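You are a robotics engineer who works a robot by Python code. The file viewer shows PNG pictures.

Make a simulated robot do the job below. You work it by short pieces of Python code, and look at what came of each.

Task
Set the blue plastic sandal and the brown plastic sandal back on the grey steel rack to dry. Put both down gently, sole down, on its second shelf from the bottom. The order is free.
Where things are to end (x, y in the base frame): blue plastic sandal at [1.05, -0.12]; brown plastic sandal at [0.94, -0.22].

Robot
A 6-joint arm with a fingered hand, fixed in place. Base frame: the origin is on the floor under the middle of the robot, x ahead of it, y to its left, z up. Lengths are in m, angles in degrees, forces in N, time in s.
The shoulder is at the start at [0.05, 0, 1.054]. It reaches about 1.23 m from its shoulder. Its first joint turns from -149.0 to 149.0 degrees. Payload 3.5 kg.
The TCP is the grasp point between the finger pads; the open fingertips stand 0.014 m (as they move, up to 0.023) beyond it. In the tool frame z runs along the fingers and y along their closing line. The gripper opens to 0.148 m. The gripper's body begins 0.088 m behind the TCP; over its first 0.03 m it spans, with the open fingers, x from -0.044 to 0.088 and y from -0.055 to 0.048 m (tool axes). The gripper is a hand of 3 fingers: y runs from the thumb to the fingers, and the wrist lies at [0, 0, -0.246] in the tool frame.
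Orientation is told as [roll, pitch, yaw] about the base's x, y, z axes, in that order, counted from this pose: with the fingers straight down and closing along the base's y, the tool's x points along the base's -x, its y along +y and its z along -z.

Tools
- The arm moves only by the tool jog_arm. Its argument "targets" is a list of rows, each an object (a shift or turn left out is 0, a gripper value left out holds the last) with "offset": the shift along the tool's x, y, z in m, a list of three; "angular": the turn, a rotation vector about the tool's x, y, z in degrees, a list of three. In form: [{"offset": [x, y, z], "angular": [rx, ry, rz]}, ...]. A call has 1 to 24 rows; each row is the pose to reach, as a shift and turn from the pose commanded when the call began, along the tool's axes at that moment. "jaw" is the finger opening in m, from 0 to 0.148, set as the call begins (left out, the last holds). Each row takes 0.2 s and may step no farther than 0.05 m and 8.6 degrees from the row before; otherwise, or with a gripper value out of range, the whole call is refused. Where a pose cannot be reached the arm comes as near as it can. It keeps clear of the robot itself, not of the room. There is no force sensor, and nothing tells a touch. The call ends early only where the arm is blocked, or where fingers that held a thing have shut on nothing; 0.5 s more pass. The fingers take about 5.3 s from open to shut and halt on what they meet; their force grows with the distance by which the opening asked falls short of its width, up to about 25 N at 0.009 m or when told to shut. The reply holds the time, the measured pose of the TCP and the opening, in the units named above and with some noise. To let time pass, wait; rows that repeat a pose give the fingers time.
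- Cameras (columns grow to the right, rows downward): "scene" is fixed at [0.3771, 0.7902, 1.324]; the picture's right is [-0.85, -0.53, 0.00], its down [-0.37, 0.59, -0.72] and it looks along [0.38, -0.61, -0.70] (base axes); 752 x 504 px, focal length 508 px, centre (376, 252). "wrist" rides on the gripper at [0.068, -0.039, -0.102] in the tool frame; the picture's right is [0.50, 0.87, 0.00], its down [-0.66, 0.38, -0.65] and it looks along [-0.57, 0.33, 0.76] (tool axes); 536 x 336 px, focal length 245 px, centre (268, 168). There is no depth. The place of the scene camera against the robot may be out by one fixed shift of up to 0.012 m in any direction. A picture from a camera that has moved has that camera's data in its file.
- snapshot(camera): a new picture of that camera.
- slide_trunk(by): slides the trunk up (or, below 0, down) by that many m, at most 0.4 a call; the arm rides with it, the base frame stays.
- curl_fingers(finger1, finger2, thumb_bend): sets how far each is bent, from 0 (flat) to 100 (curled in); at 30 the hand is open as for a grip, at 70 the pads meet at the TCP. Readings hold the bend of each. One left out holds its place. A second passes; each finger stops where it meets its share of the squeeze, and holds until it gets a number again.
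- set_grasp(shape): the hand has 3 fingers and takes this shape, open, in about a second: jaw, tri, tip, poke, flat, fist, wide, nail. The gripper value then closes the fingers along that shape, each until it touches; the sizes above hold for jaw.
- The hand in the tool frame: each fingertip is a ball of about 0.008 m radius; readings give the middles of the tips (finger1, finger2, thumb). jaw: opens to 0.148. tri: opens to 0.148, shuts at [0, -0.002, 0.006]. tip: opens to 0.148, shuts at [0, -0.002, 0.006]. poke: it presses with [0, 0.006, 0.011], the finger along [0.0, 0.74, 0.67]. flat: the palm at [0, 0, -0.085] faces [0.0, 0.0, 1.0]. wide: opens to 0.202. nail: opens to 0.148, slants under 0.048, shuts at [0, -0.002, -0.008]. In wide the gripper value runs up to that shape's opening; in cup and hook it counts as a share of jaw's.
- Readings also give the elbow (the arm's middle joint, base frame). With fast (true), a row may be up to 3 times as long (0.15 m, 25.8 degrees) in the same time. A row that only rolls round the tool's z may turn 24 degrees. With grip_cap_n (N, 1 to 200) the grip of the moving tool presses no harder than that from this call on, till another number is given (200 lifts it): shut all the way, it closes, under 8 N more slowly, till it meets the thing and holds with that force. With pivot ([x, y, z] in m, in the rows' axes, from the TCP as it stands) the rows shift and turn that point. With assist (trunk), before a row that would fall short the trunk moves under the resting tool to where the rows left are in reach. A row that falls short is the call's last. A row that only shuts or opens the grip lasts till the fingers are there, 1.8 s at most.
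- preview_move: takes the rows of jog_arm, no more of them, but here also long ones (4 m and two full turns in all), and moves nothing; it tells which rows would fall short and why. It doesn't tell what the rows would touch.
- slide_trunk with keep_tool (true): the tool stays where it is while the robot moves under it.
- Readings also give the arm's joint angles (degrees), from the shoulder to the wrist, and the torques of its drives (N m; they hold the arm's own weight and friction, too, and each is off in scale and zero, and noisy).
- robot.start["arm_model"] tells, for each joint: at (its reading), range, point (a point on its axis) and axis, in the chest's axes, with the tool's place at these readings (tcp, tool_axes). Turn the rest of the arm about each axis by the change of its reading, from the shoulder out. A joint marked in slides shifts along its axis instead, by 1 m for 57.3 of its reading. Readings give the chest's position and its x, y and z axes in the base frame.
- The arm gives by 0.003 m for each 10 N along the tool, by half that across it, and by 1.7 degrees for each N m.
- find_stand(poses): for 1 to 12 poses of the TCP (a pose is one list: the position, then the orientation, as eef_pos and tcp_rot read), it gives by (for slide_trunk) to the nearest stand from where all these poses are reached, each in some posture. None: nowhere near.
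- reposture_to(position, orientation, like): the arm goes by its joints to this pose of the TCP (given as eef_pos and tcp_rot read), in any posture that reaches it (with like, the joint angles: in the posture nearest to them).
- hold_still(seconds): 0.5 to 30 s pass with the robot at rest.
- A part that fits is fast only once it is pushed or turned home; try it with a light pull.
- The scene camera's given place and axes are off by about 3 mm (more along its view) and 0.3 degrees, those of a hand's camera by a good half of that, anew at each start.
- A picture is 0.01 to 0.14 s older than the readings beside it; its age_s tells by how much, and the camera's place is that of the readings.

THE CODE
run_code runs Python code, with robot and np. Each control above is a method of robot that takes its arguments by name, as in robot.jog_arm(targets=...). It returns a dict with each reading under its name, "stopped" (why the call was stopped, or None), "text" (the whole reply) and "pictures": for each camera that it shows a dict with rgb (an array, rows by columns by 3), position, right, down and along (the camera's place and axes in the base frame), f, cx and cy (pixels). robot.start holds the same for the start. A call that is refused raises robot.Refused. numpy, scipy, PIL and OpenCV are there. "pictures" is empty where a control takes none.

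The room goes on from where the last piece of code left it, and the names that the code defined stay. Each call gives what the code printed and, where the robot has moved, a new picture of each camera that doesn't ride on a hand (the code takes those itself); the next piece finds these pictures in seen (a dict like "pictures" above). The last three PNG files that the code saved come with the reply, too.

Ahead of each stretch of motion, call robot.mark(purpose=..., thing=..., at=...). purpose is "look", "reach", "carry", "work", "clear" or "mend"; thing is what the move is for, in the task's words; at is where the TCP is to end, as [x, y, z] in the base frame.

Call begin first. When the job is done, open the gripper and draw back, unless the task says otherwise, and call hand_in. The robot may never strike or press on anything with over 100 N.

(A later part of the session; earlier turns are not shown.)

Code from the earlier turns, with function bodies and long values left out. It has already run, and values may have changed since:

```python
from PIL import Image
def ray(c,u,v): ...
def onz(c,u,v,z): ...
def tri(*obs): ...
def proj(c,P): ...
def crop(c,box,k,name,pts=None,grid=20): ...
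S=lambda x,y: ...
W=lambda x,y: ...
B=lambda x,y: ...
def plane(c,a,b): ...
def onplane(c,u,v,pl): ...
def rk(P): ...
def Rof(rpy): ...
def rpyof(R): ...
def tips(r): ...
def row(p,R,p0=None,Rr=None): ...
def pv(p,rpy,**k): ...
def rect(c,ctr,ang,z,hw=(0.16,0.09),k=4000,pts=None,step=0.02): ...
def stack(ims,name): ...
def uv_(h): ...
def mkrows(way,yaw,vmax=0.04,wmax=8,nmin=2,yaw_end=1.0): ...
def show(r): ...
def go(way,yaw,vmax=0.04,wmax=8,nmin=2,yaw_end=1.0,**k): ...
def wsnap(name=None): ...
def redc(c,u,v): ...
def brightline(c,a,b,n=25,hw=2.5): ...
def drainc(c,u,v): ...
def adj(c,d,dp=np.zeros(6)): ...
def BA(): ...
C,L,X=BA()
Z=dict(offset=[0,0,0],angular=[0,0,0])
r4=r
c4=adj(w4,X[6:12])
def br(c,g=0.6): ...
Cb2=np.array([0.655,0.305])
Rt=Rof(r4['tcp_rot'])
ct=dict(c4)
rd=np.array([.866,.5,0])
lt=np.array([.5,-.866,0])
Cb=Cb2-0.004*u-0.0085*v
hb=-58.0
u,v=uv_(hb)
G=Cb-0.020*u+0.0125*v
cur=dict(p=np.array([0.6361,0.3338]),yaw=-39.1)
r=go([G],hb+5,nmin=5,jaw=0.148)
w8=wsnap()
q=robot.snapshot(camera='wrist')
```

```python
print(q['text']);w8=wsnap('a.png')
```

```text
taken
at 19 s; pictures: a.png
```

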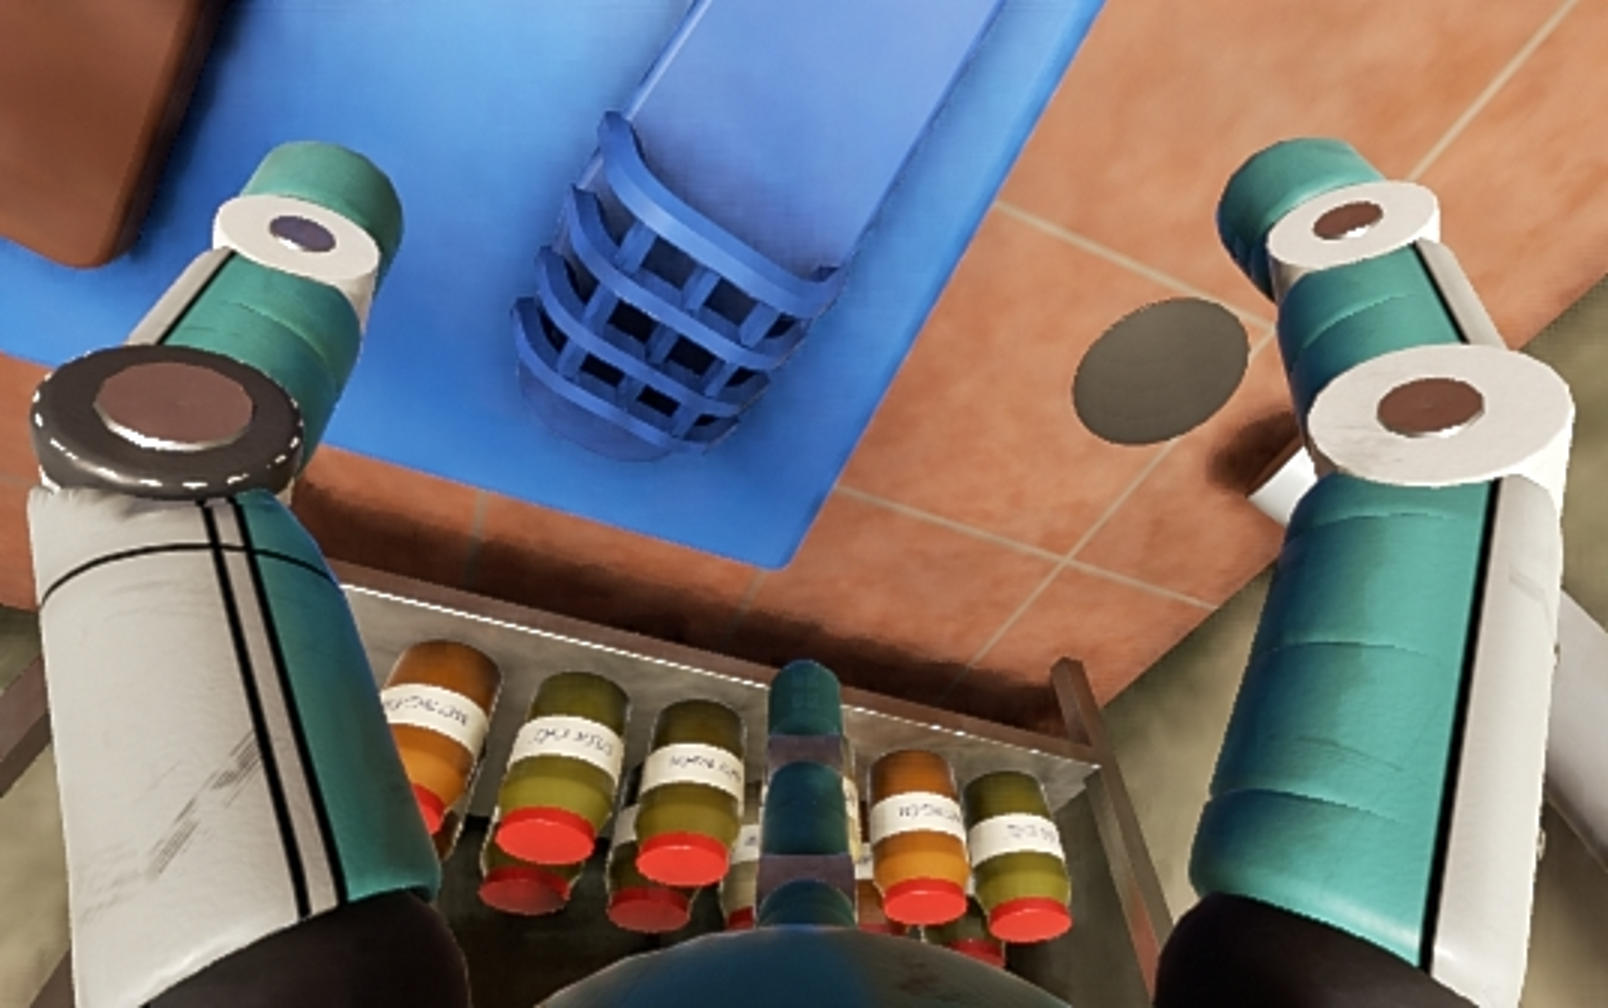

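```python
r=robot.slide_trunk(by=-0.152);show(r)
w9=wsnap('a.png')
assert r['stopped'] is None and r['gripper_width']>0.14
r=robot.jog_arm(targets=[Z],jaw=0.0,grip_cap_n=18);show(r);r10=r
w10=wsnap('b.png')
rect(br(adj(w10,X[6:12]),.7),Cb,hb,0.318,k=3500,hw=(.17,.09),pts=tips(r)).save('c.png')
```

```text
{'t': 20.9, 'stopped': None, 'eef_pos': [0.6458, 0.3295, 0.3144], 'tcp_rot': [-0.1, 0.0, -52.7], 'gripper_width': 0.148, 'bend': [30.0, 30.0, 30.0], 'fingertips': [[0.071, 0.041, 0.0071], [-0.0708, 0.0409, 0.0056], [-0.0002, -0.0812, 0.0065]], 'joint angles': [-28.9, 0.0, 7.6, 6.2, 0.0, -90.2, -8.3], 'joint torques': [-0.01, 0.02, -0.02, 0.0, 0.02, -0.04, 0.01]}
{'t': 23.5, 'stopped': None, 'eef_pos': [0.6474, 0.3287, 0.3156], 'tcp_rot': [0.0, -0.3, -53.0], 'gripper_width': 0.0984, 'bend': [49.0, 41.0, 42.0], 'fingertips': [[0.0386, 0.0272, 0.0052], [-0.0514, 0.0339, 0.007], [-0.0001, -0.0646, 0.006]], 'joint angles': [-28.9, 0.0, 7.6, 6.2, -0.2, -90.0, -8.1], 'joint torques': [-0.64, 0.02, -0.62, -0.52, 0.52, -0.29, -0.08]}
at 23 s; pictures: scene, a.png, b.png, c.png
```

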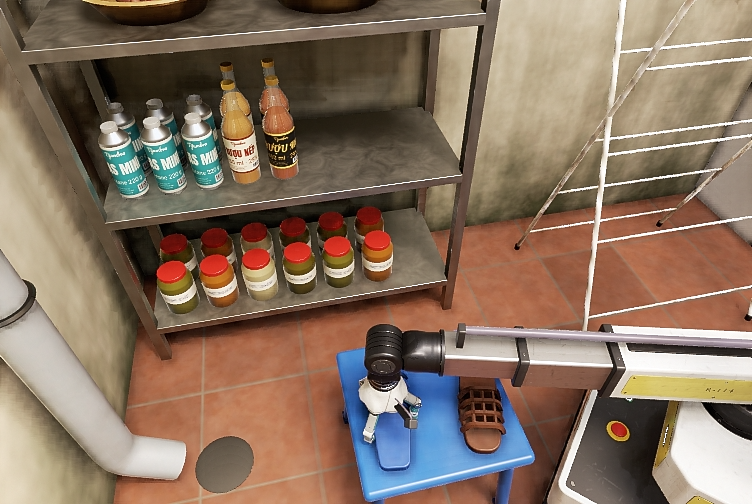

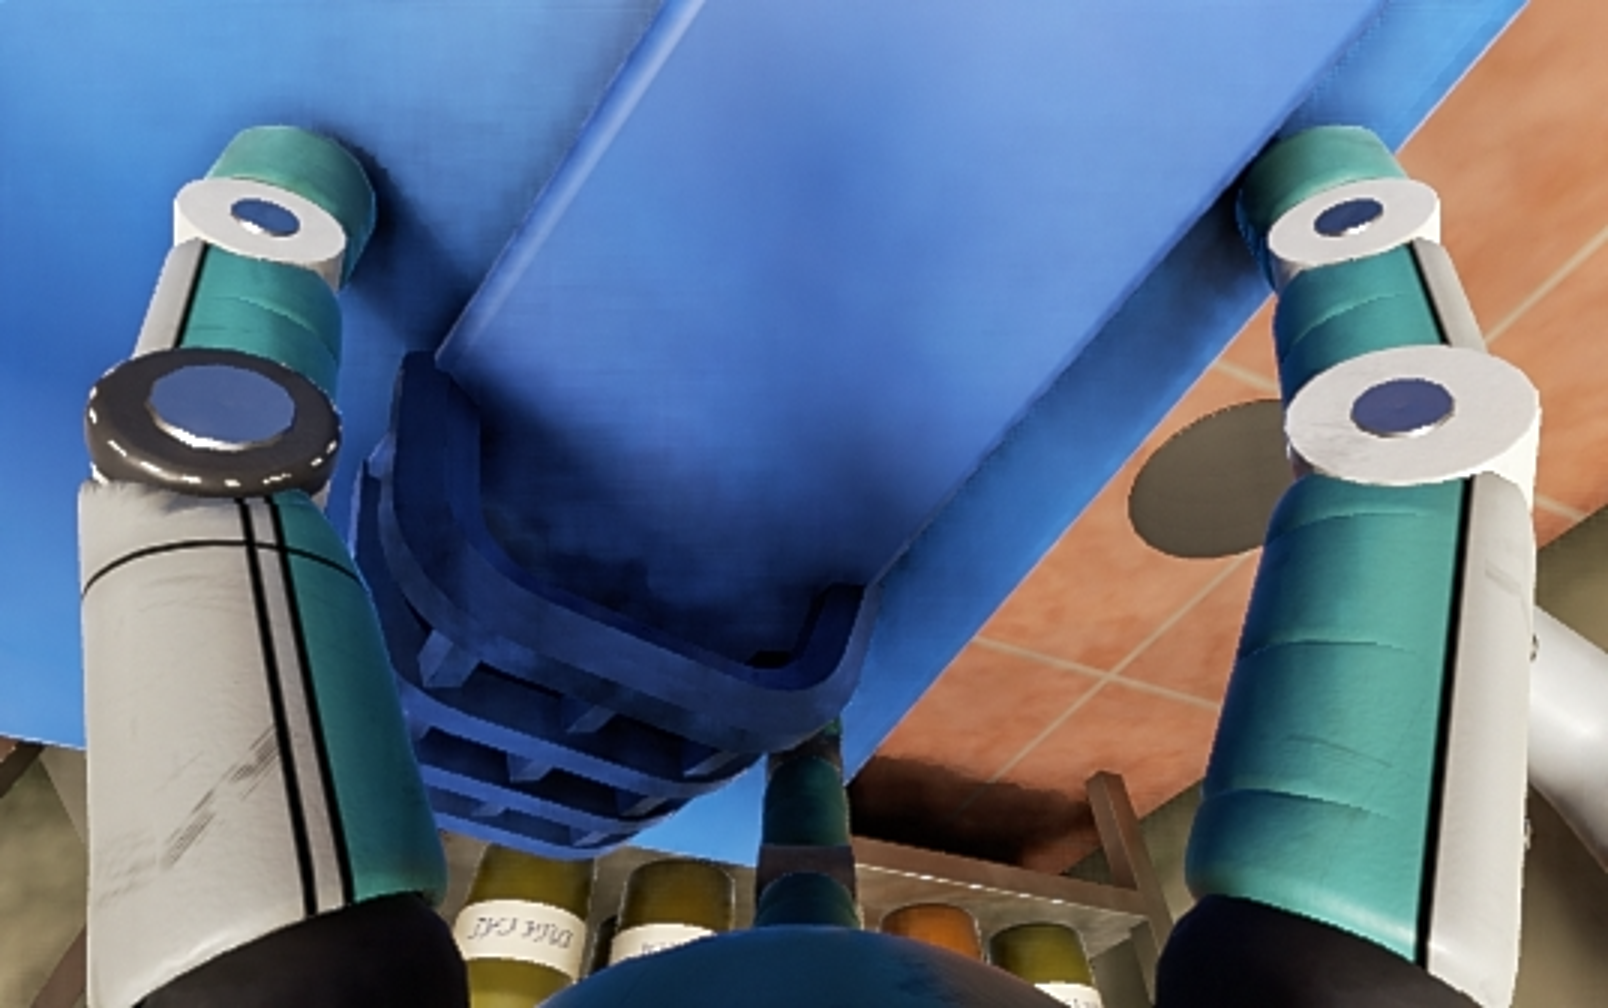

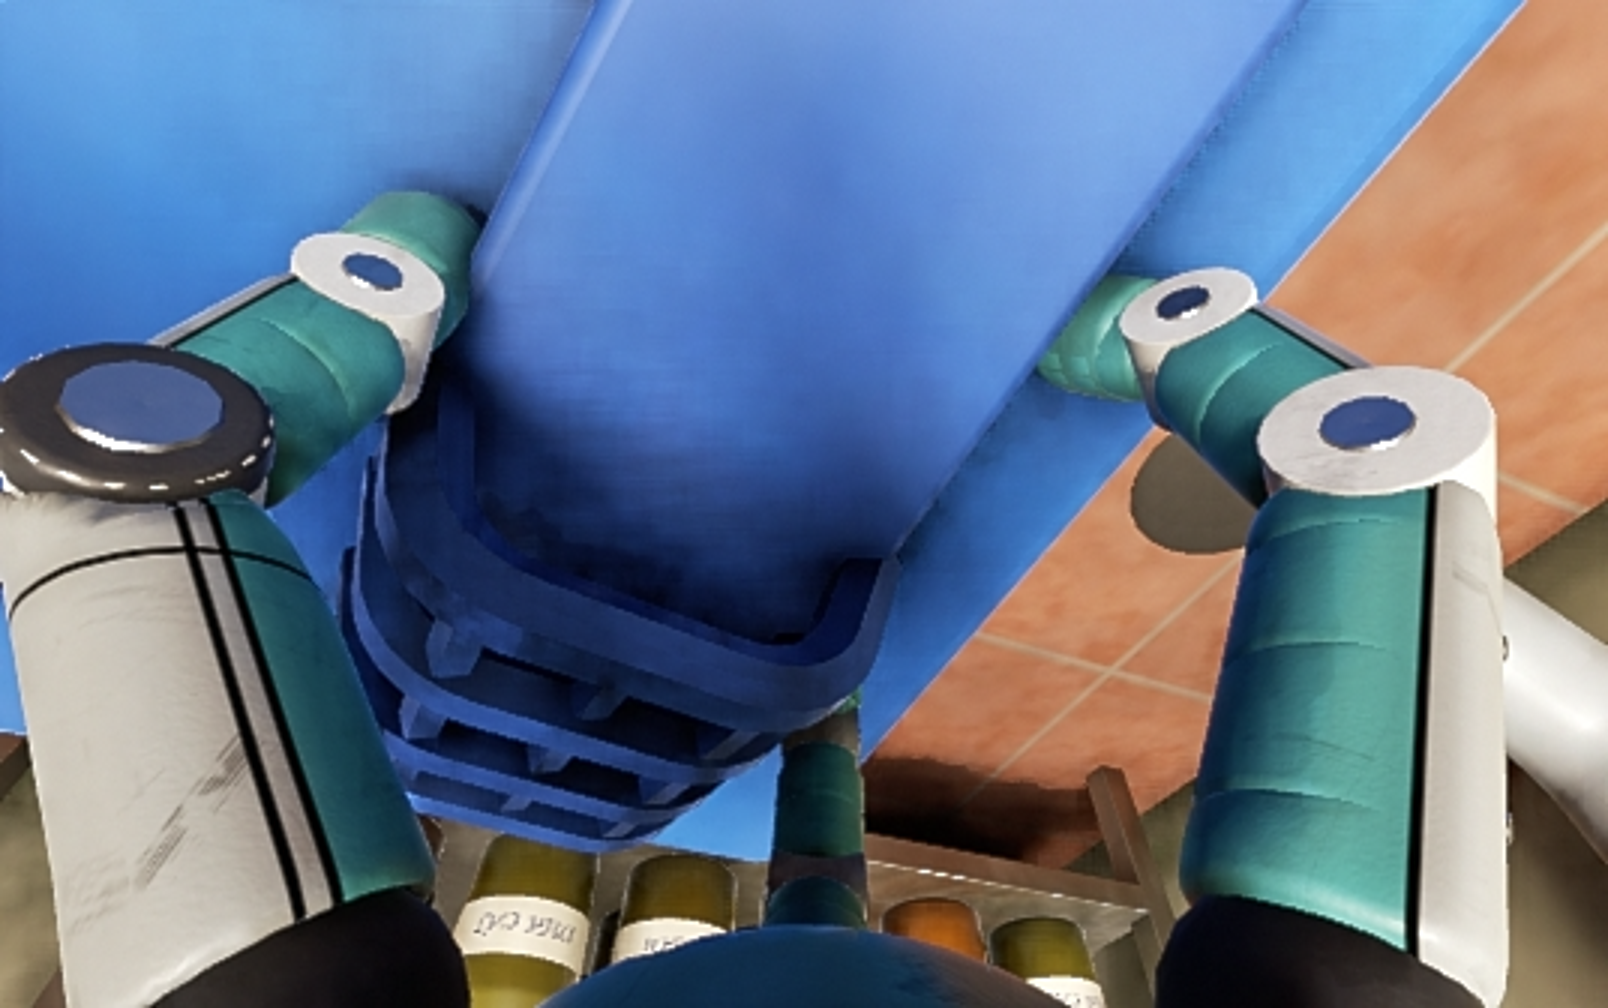

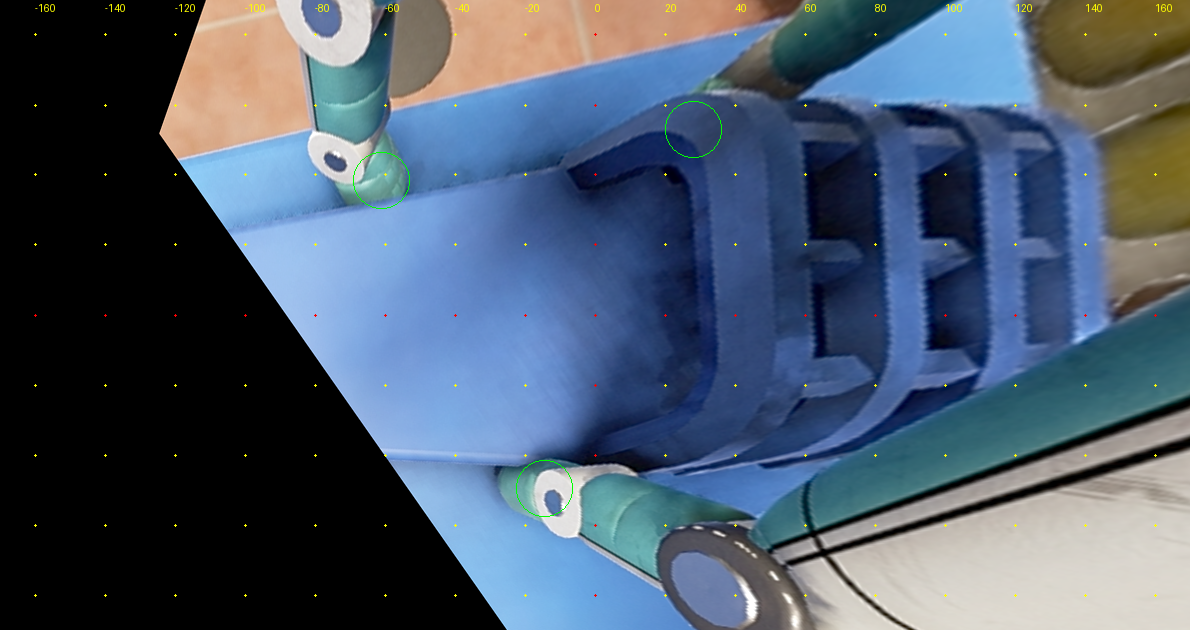

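```python
def diff(a,b,name): Image.fromarray(np.dstack([br(a)['rgb'][...,1],br(b)['rgb'][...,1],br(b)['rgb'][...,1]])).resize((1608,1008),Image.BICUBIC).save(name)
robot.mark(purpose='mend',thing='blue plastic sandal',at=[float(G[0]),float(G[1]),0.33])
r=robot.slide_trunk(by=0.015);show(r)
w11=wsnap()
r=robot.hold_still(seconds=3);show(r);r12=r
w12=wsnap()
diff(w10,w11,'a.png');diff(w11,w12,'b.png')
```

```text
{'t': 24.4, 'stopped': None, 'eef_pos': [0.6462, 0.3278, 0.33], 'tcp_rot': [-0.1, 0.0, -52.7], 'gripper_width': 0.0971, 'bend': [49.0, 42.0, 41.0], 'fingertips': [[0.0392, 0.0246, 0.0067], [-0.0517, 0.032, 0.0066], [-0.0007, -0.0668, 0.0044]], 'joint angles': [-28.8, 0.0, 7.6, 6.2, 0.1, -90.1, -8.3], 'joint torques': [0.1, 0.02, 0.17, 0.27, -0.01, -0.06, 0.0]}
{'t': 27.4, 'stopped': None, 'eef_pos': [0.6463, 0.3277, 0.33], 'tcp_rot': [-0.1, 0.0, -52.7], 'gripper_width': 0.0972, 'bend': [49.0, 43.0, 41.0], 'fingertips': [[0.0412, 0.0231, 0.006], [-0.049, 0.032, 0.0065], [0.0, -0.0682, 0.0046]], 'joint angles': [-28.8, 0.0, 7.6, 6.2, 0.1, -90.1, -8.3], 'joint torques': [-0.01, 0.02, -0.34, 0.01, -0.03, -0.06, 0.01]}
at 27 s; pictures: scene, a.png, b.png
```

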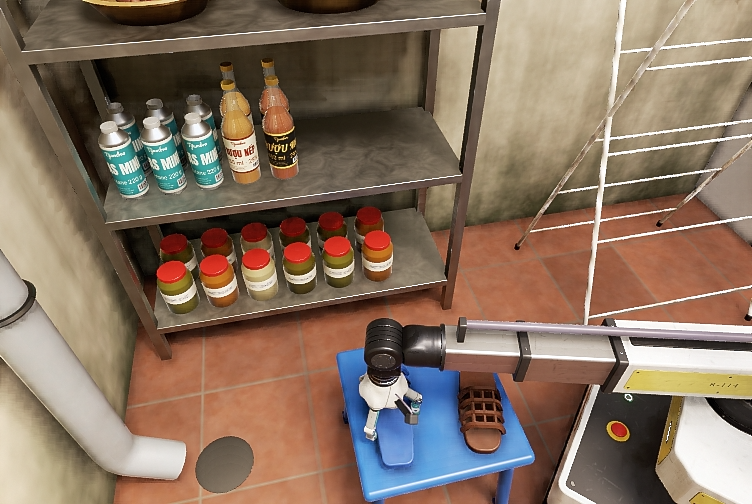

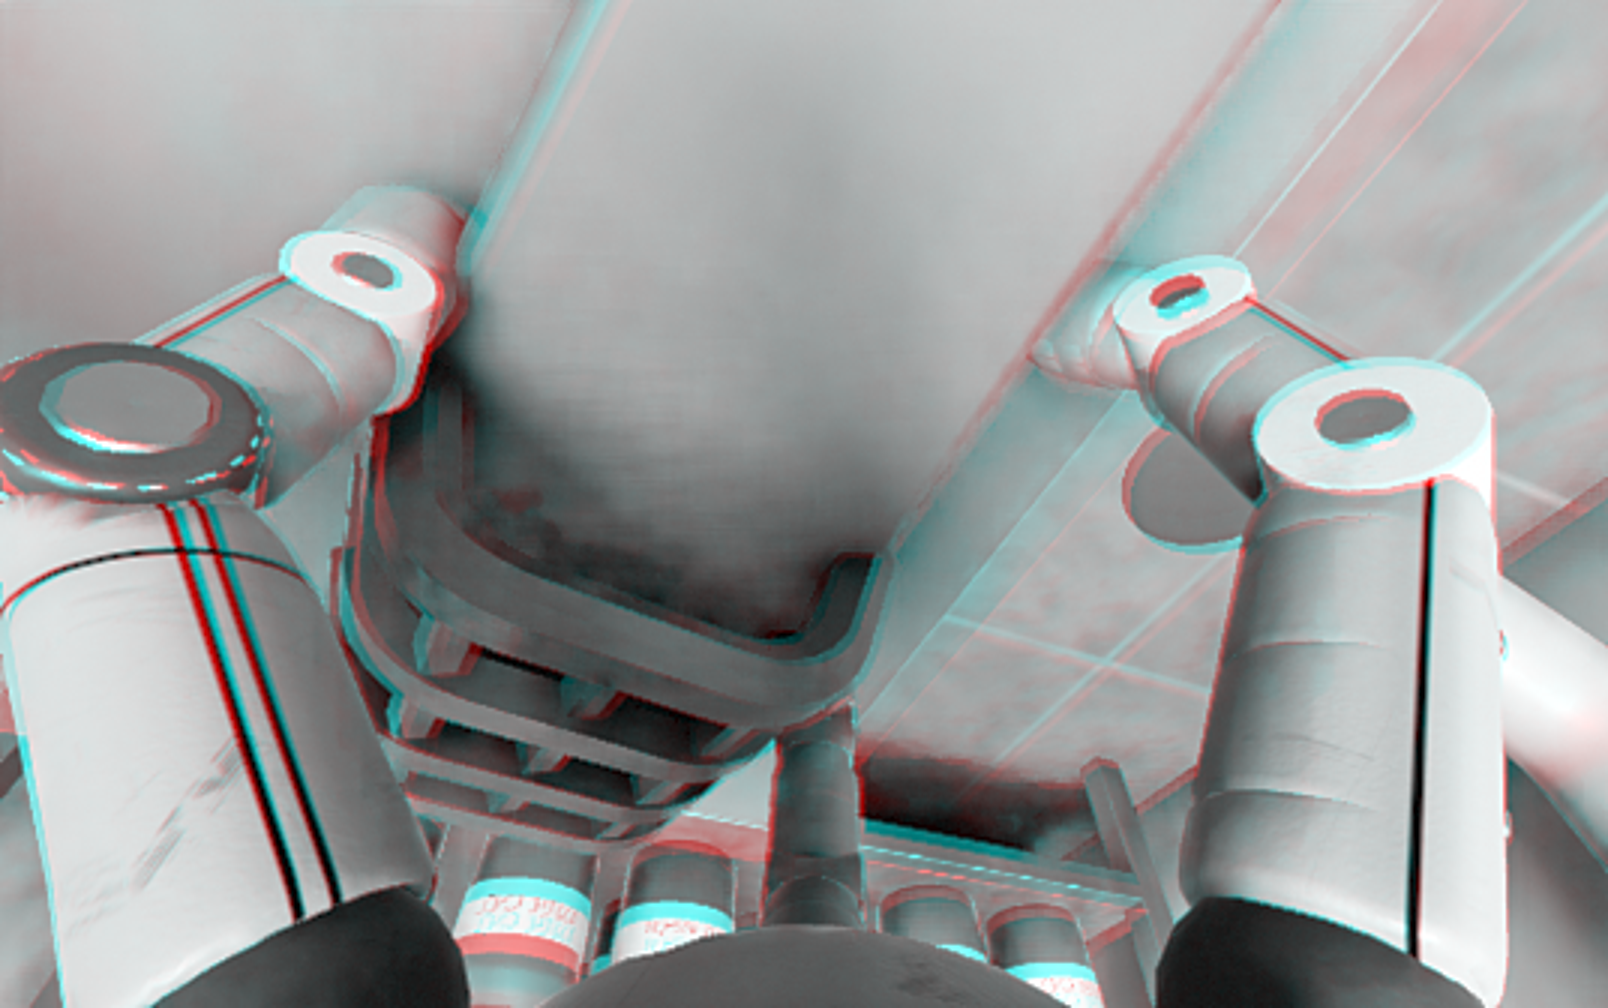

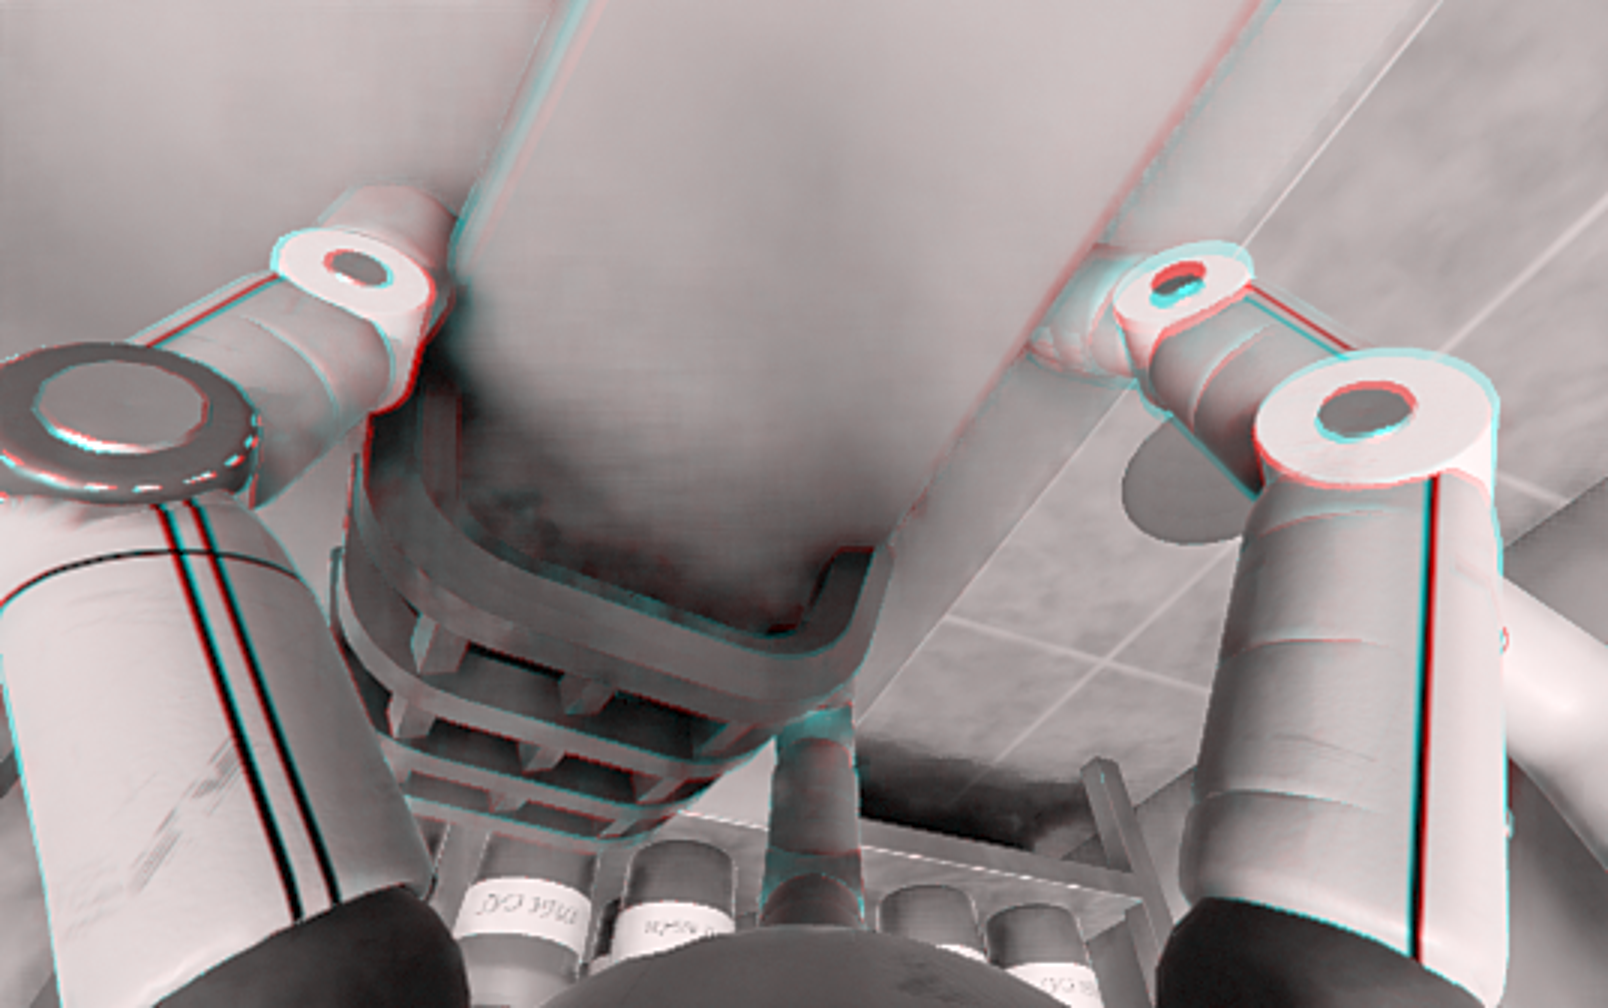

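```python
w13=wsnap()
def cr(c,box,k): return Image.fromarray(br(c,.6)['rgb']).crop(box).resize(((box[2]-box[0])*k,(box[3]-box[1])*k),Image.BICUBIC)
o=Image.new('RGB',(4*400,2*480))
for i,c in enumerate((w10,w11,w12,w13)):
    o.paste(cr(c,(90,30,190,150),4),(400*i,0));o.paste(cr(c,(320,40,420,160),4),(400*i,480))
o.save('a.png')
diff(w12,w13,'b.png')
sc13=seen['scene'];p=np.array(r12['eef_pos'])
stack([rect(br(c),p,r12['tcp_rot'][2],p[2]+0.003,k=3500,hw=(.17,.09),pts=tips(r12)) for c in (adj(w13,X[6:12]),adj(sc13,X[:6]))],'c.png')
```

```text
at 27 s; pictures: a.png, b.png, c.png
```

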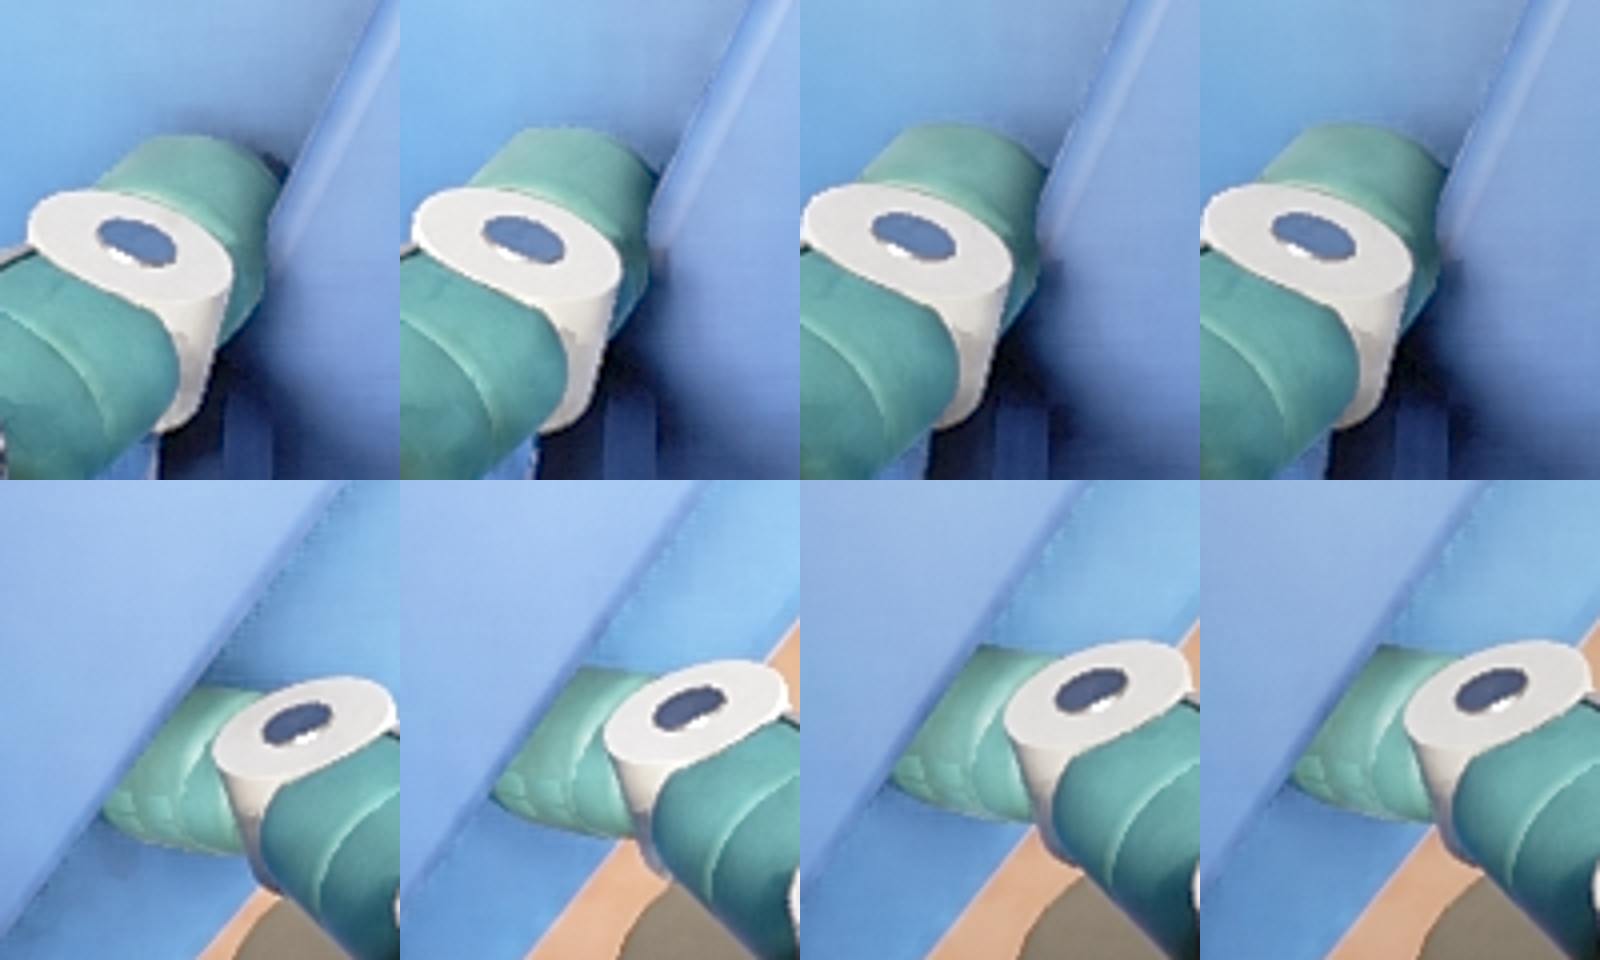

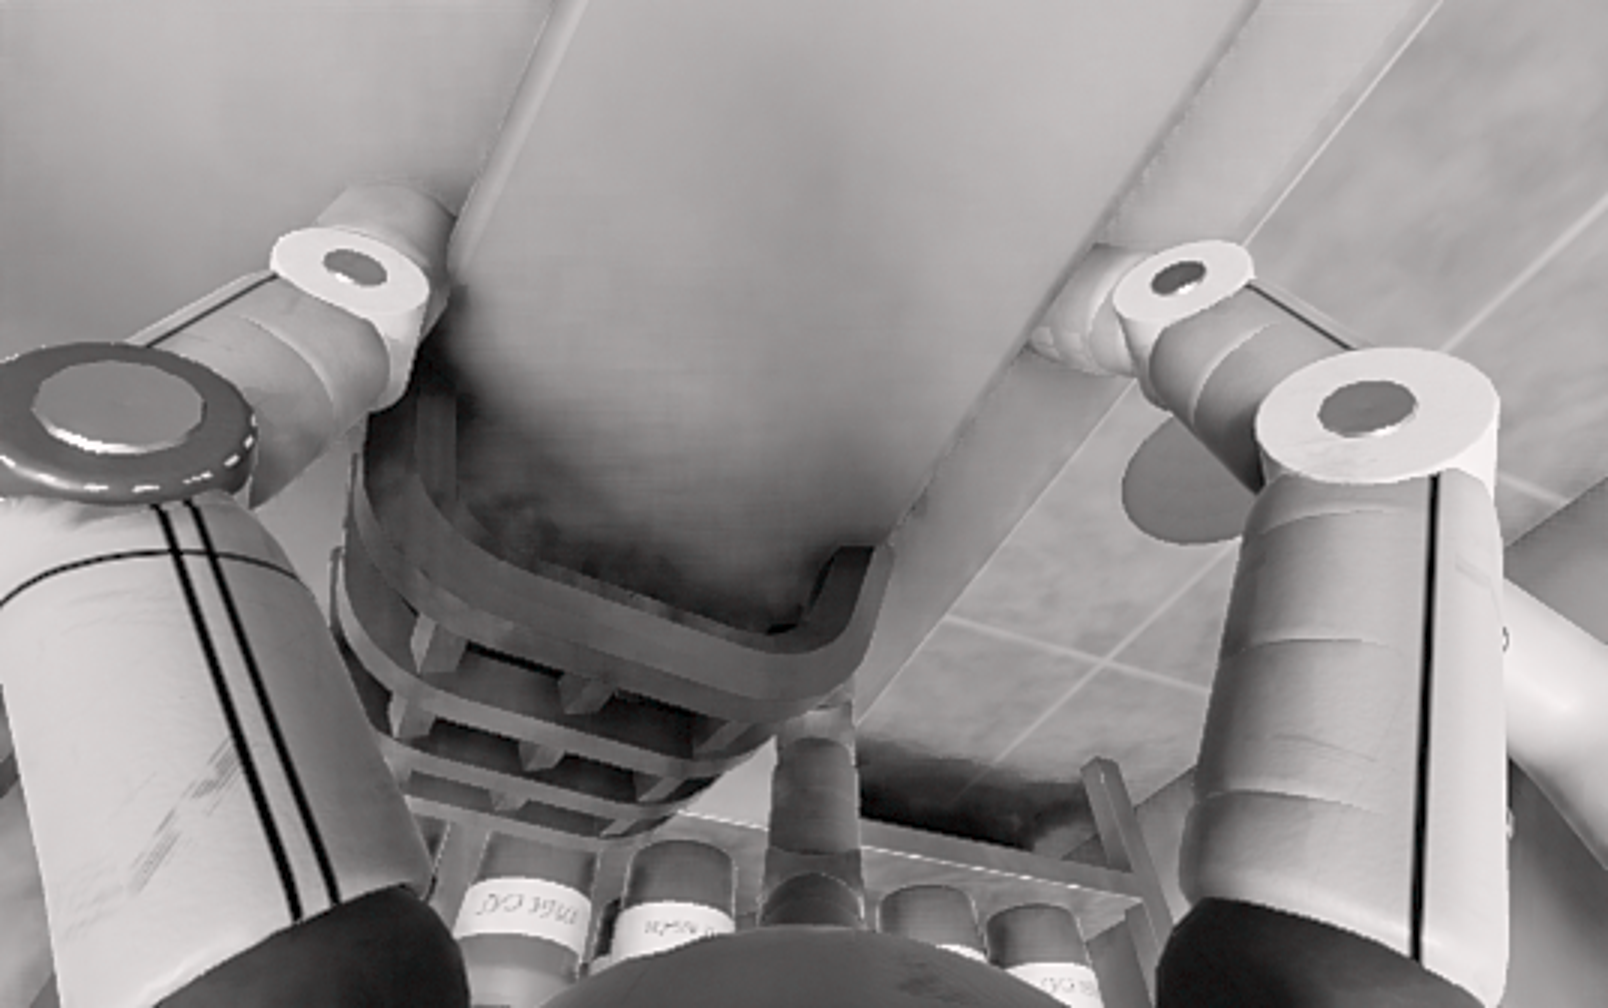

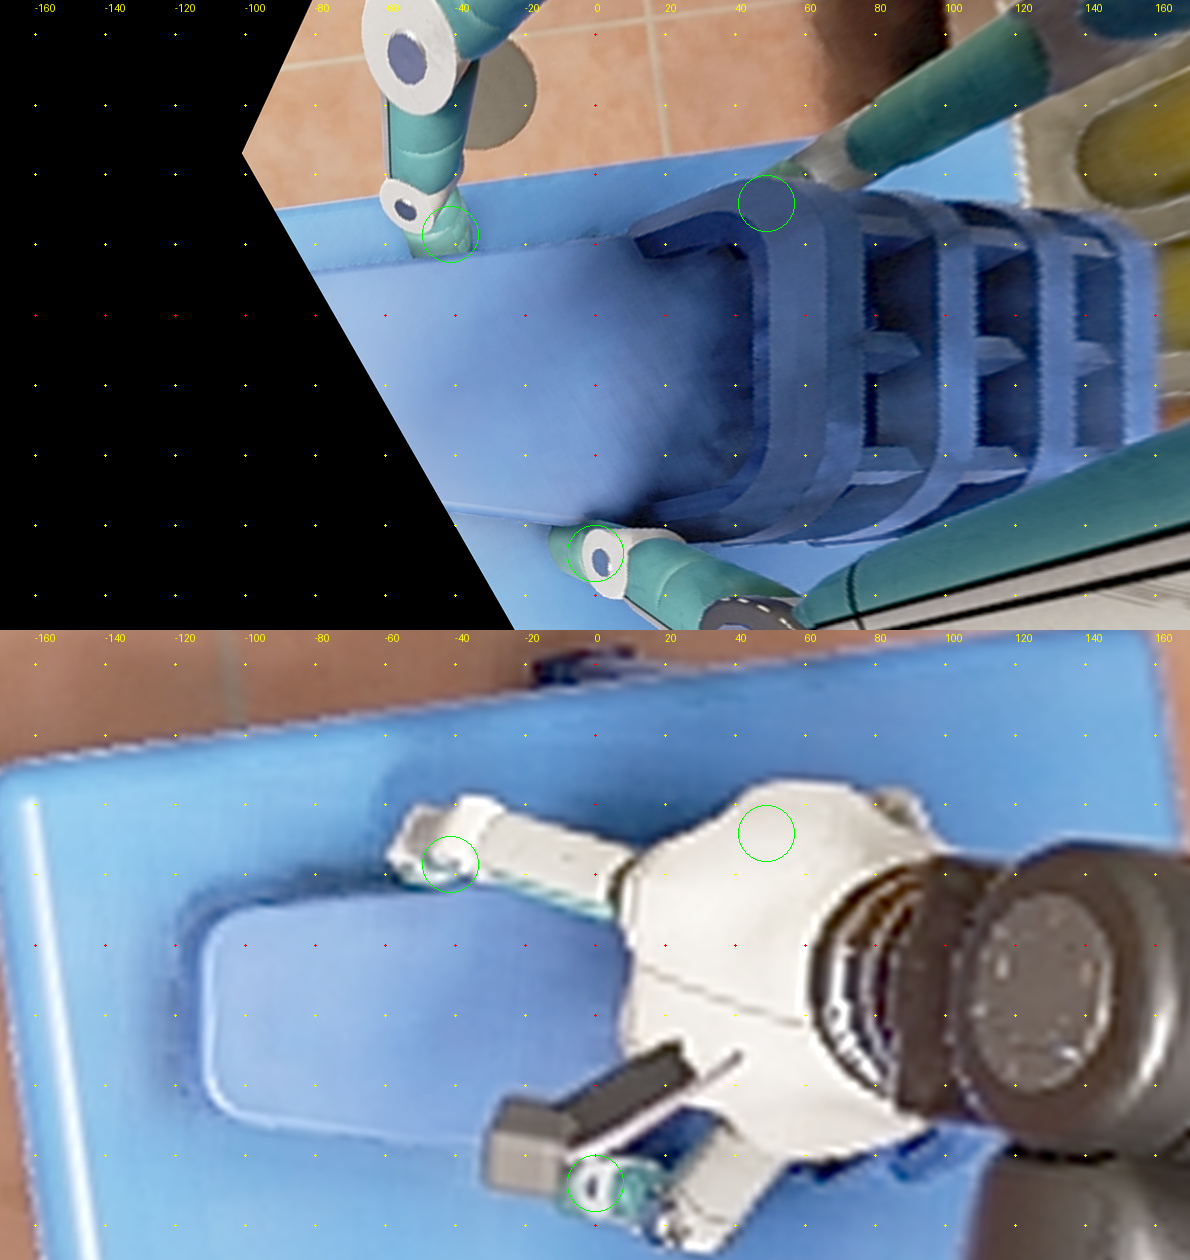

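```python
robot.mark(purpose='carry',thing='blue plastic sandal',at=[1.037,-0.104,0.565])
r=robot.slide_trunk(by=0.07);show(r)
w14=wsnap();diff(w13,w14,'a.png')
```

```text
{'t': 28.9, 'stopped': None, 'eef_pos': [0.6462, 0.3291, 0.401], 'tcp_rot': [-0.1, 0.0, -52.7], 'gripper_width': 0.0972, 'bend': [49.0, 43.0, 41.0], 'fingertips': [[0.0412, 0.0231, 0.006], [-0.049, 0.032, 0.0065], [0.0, -0.0682, 0.0046]], 'joint angles': [-28.8, 0.0, 7.6, 6.2, 0.1, -90.1, -8.3], 'joint torques': [-0.02, 0.02, 0.0, -0.18, -0.02, -0.05, 0.01]}
at 29 s; pictures: scene, a.png
```

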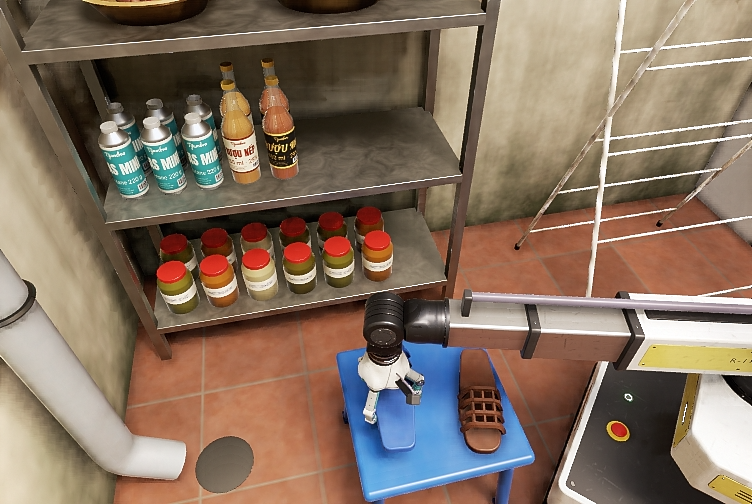

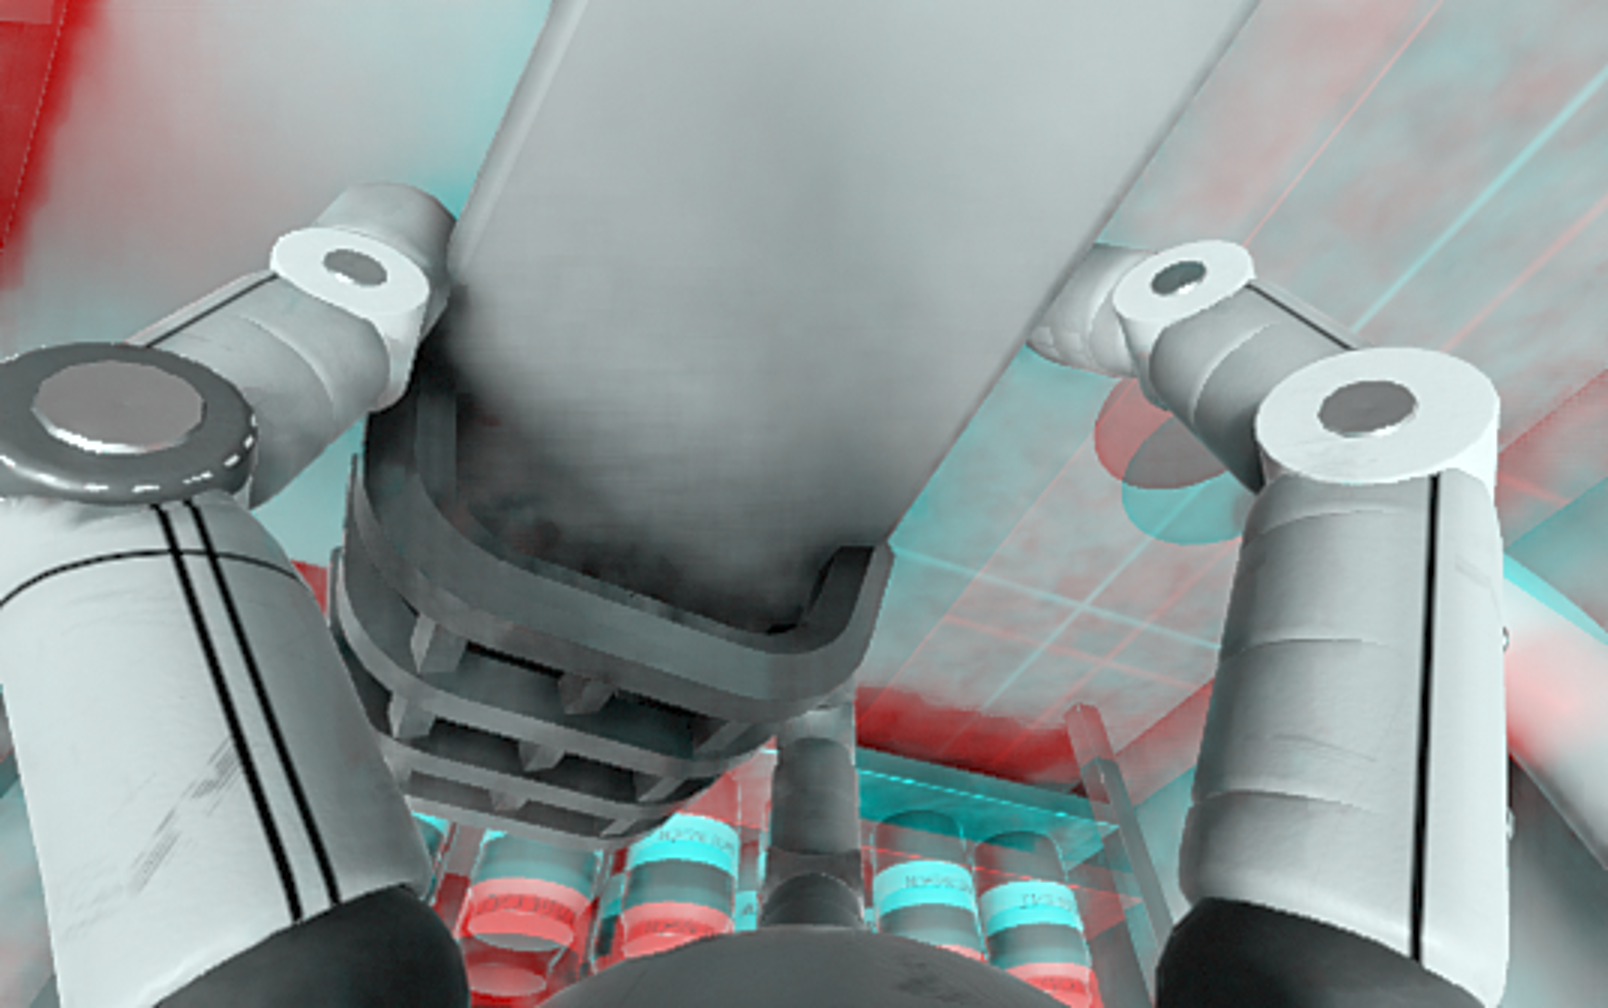

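```python
r=robot.slide_trunk(by=0.186);show(r)
assert r['stopped'] is None and abs(r['gripper_width']-0.0972)<0.002
T=np.array([1.0395,-0.102]);cur['p']=np.array([0.6462,0.3284]);cur['yaw']=-52.8
t=robot.preview_move(targets=mkrows([T],-40))['text'];print(t)
if 'every row' not in t:
    T=np.array([1.036,-0.102]);t=robot.preview_move(targets=mkrows([T],-40))['text'];print(t)
assert 'every row' in t
r=go([T],-40);r15=r
w15=wsnap('a.png');diff(w14,w15,'b.png')
```

```text
{'t': 31.6, 'stopped': None, 'eef_pos': [0.6468, 0.3287, 0.5865], 'tcp_rot': [-0.1, 0.0, -52.7], 'gripper_width': 0.0972, 'bend': [49.0, 43.0, 41.0], 'fingertips': [[0.0412, 0.0231, 0.006], [-0.049, 0.032, 0.0065], [0.0, -0.0682, 0.0046]], 'joint angles': [-28.8, 0.0, 7.6, 6.2, 0.1, -90.1, -8.3], 'joint torques': [-0.02, 0.02, 0.03, 0.03, -0.02, -0.05, 0.01]}
every row is in reach
fingertips at the last pose, as now bent (base frame): [[1.021, -0.059, 0.58], [1.096, -0.11, 0.578], [0.994, -0.155, 0.581]]
{'t': 35.4, 'stopped': None, 'eef_pos': [0.9592, -0.0145, 0.5878], 'tcp_rot': [0.0, 0.0, -42.7], 'gripper_width': 0.0972, 'bend': [49.0, 43.0, 41.0], 'fingertips': [[0.0412, 0.0231, 0.006], [-0.049, 0.032, 0.0065], [0.0, -0.0682, 0.0046]], 'joint angles': [0.9, 0.0, 14.1, 12.8, -0.1, -89.9, -48.2], 'joint torques': [-0.5, 0.02, -0.32, -0.17, -0.15, 0.07, 0.06]}
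at 35 s; pictures: scene, a.png, b.png
```

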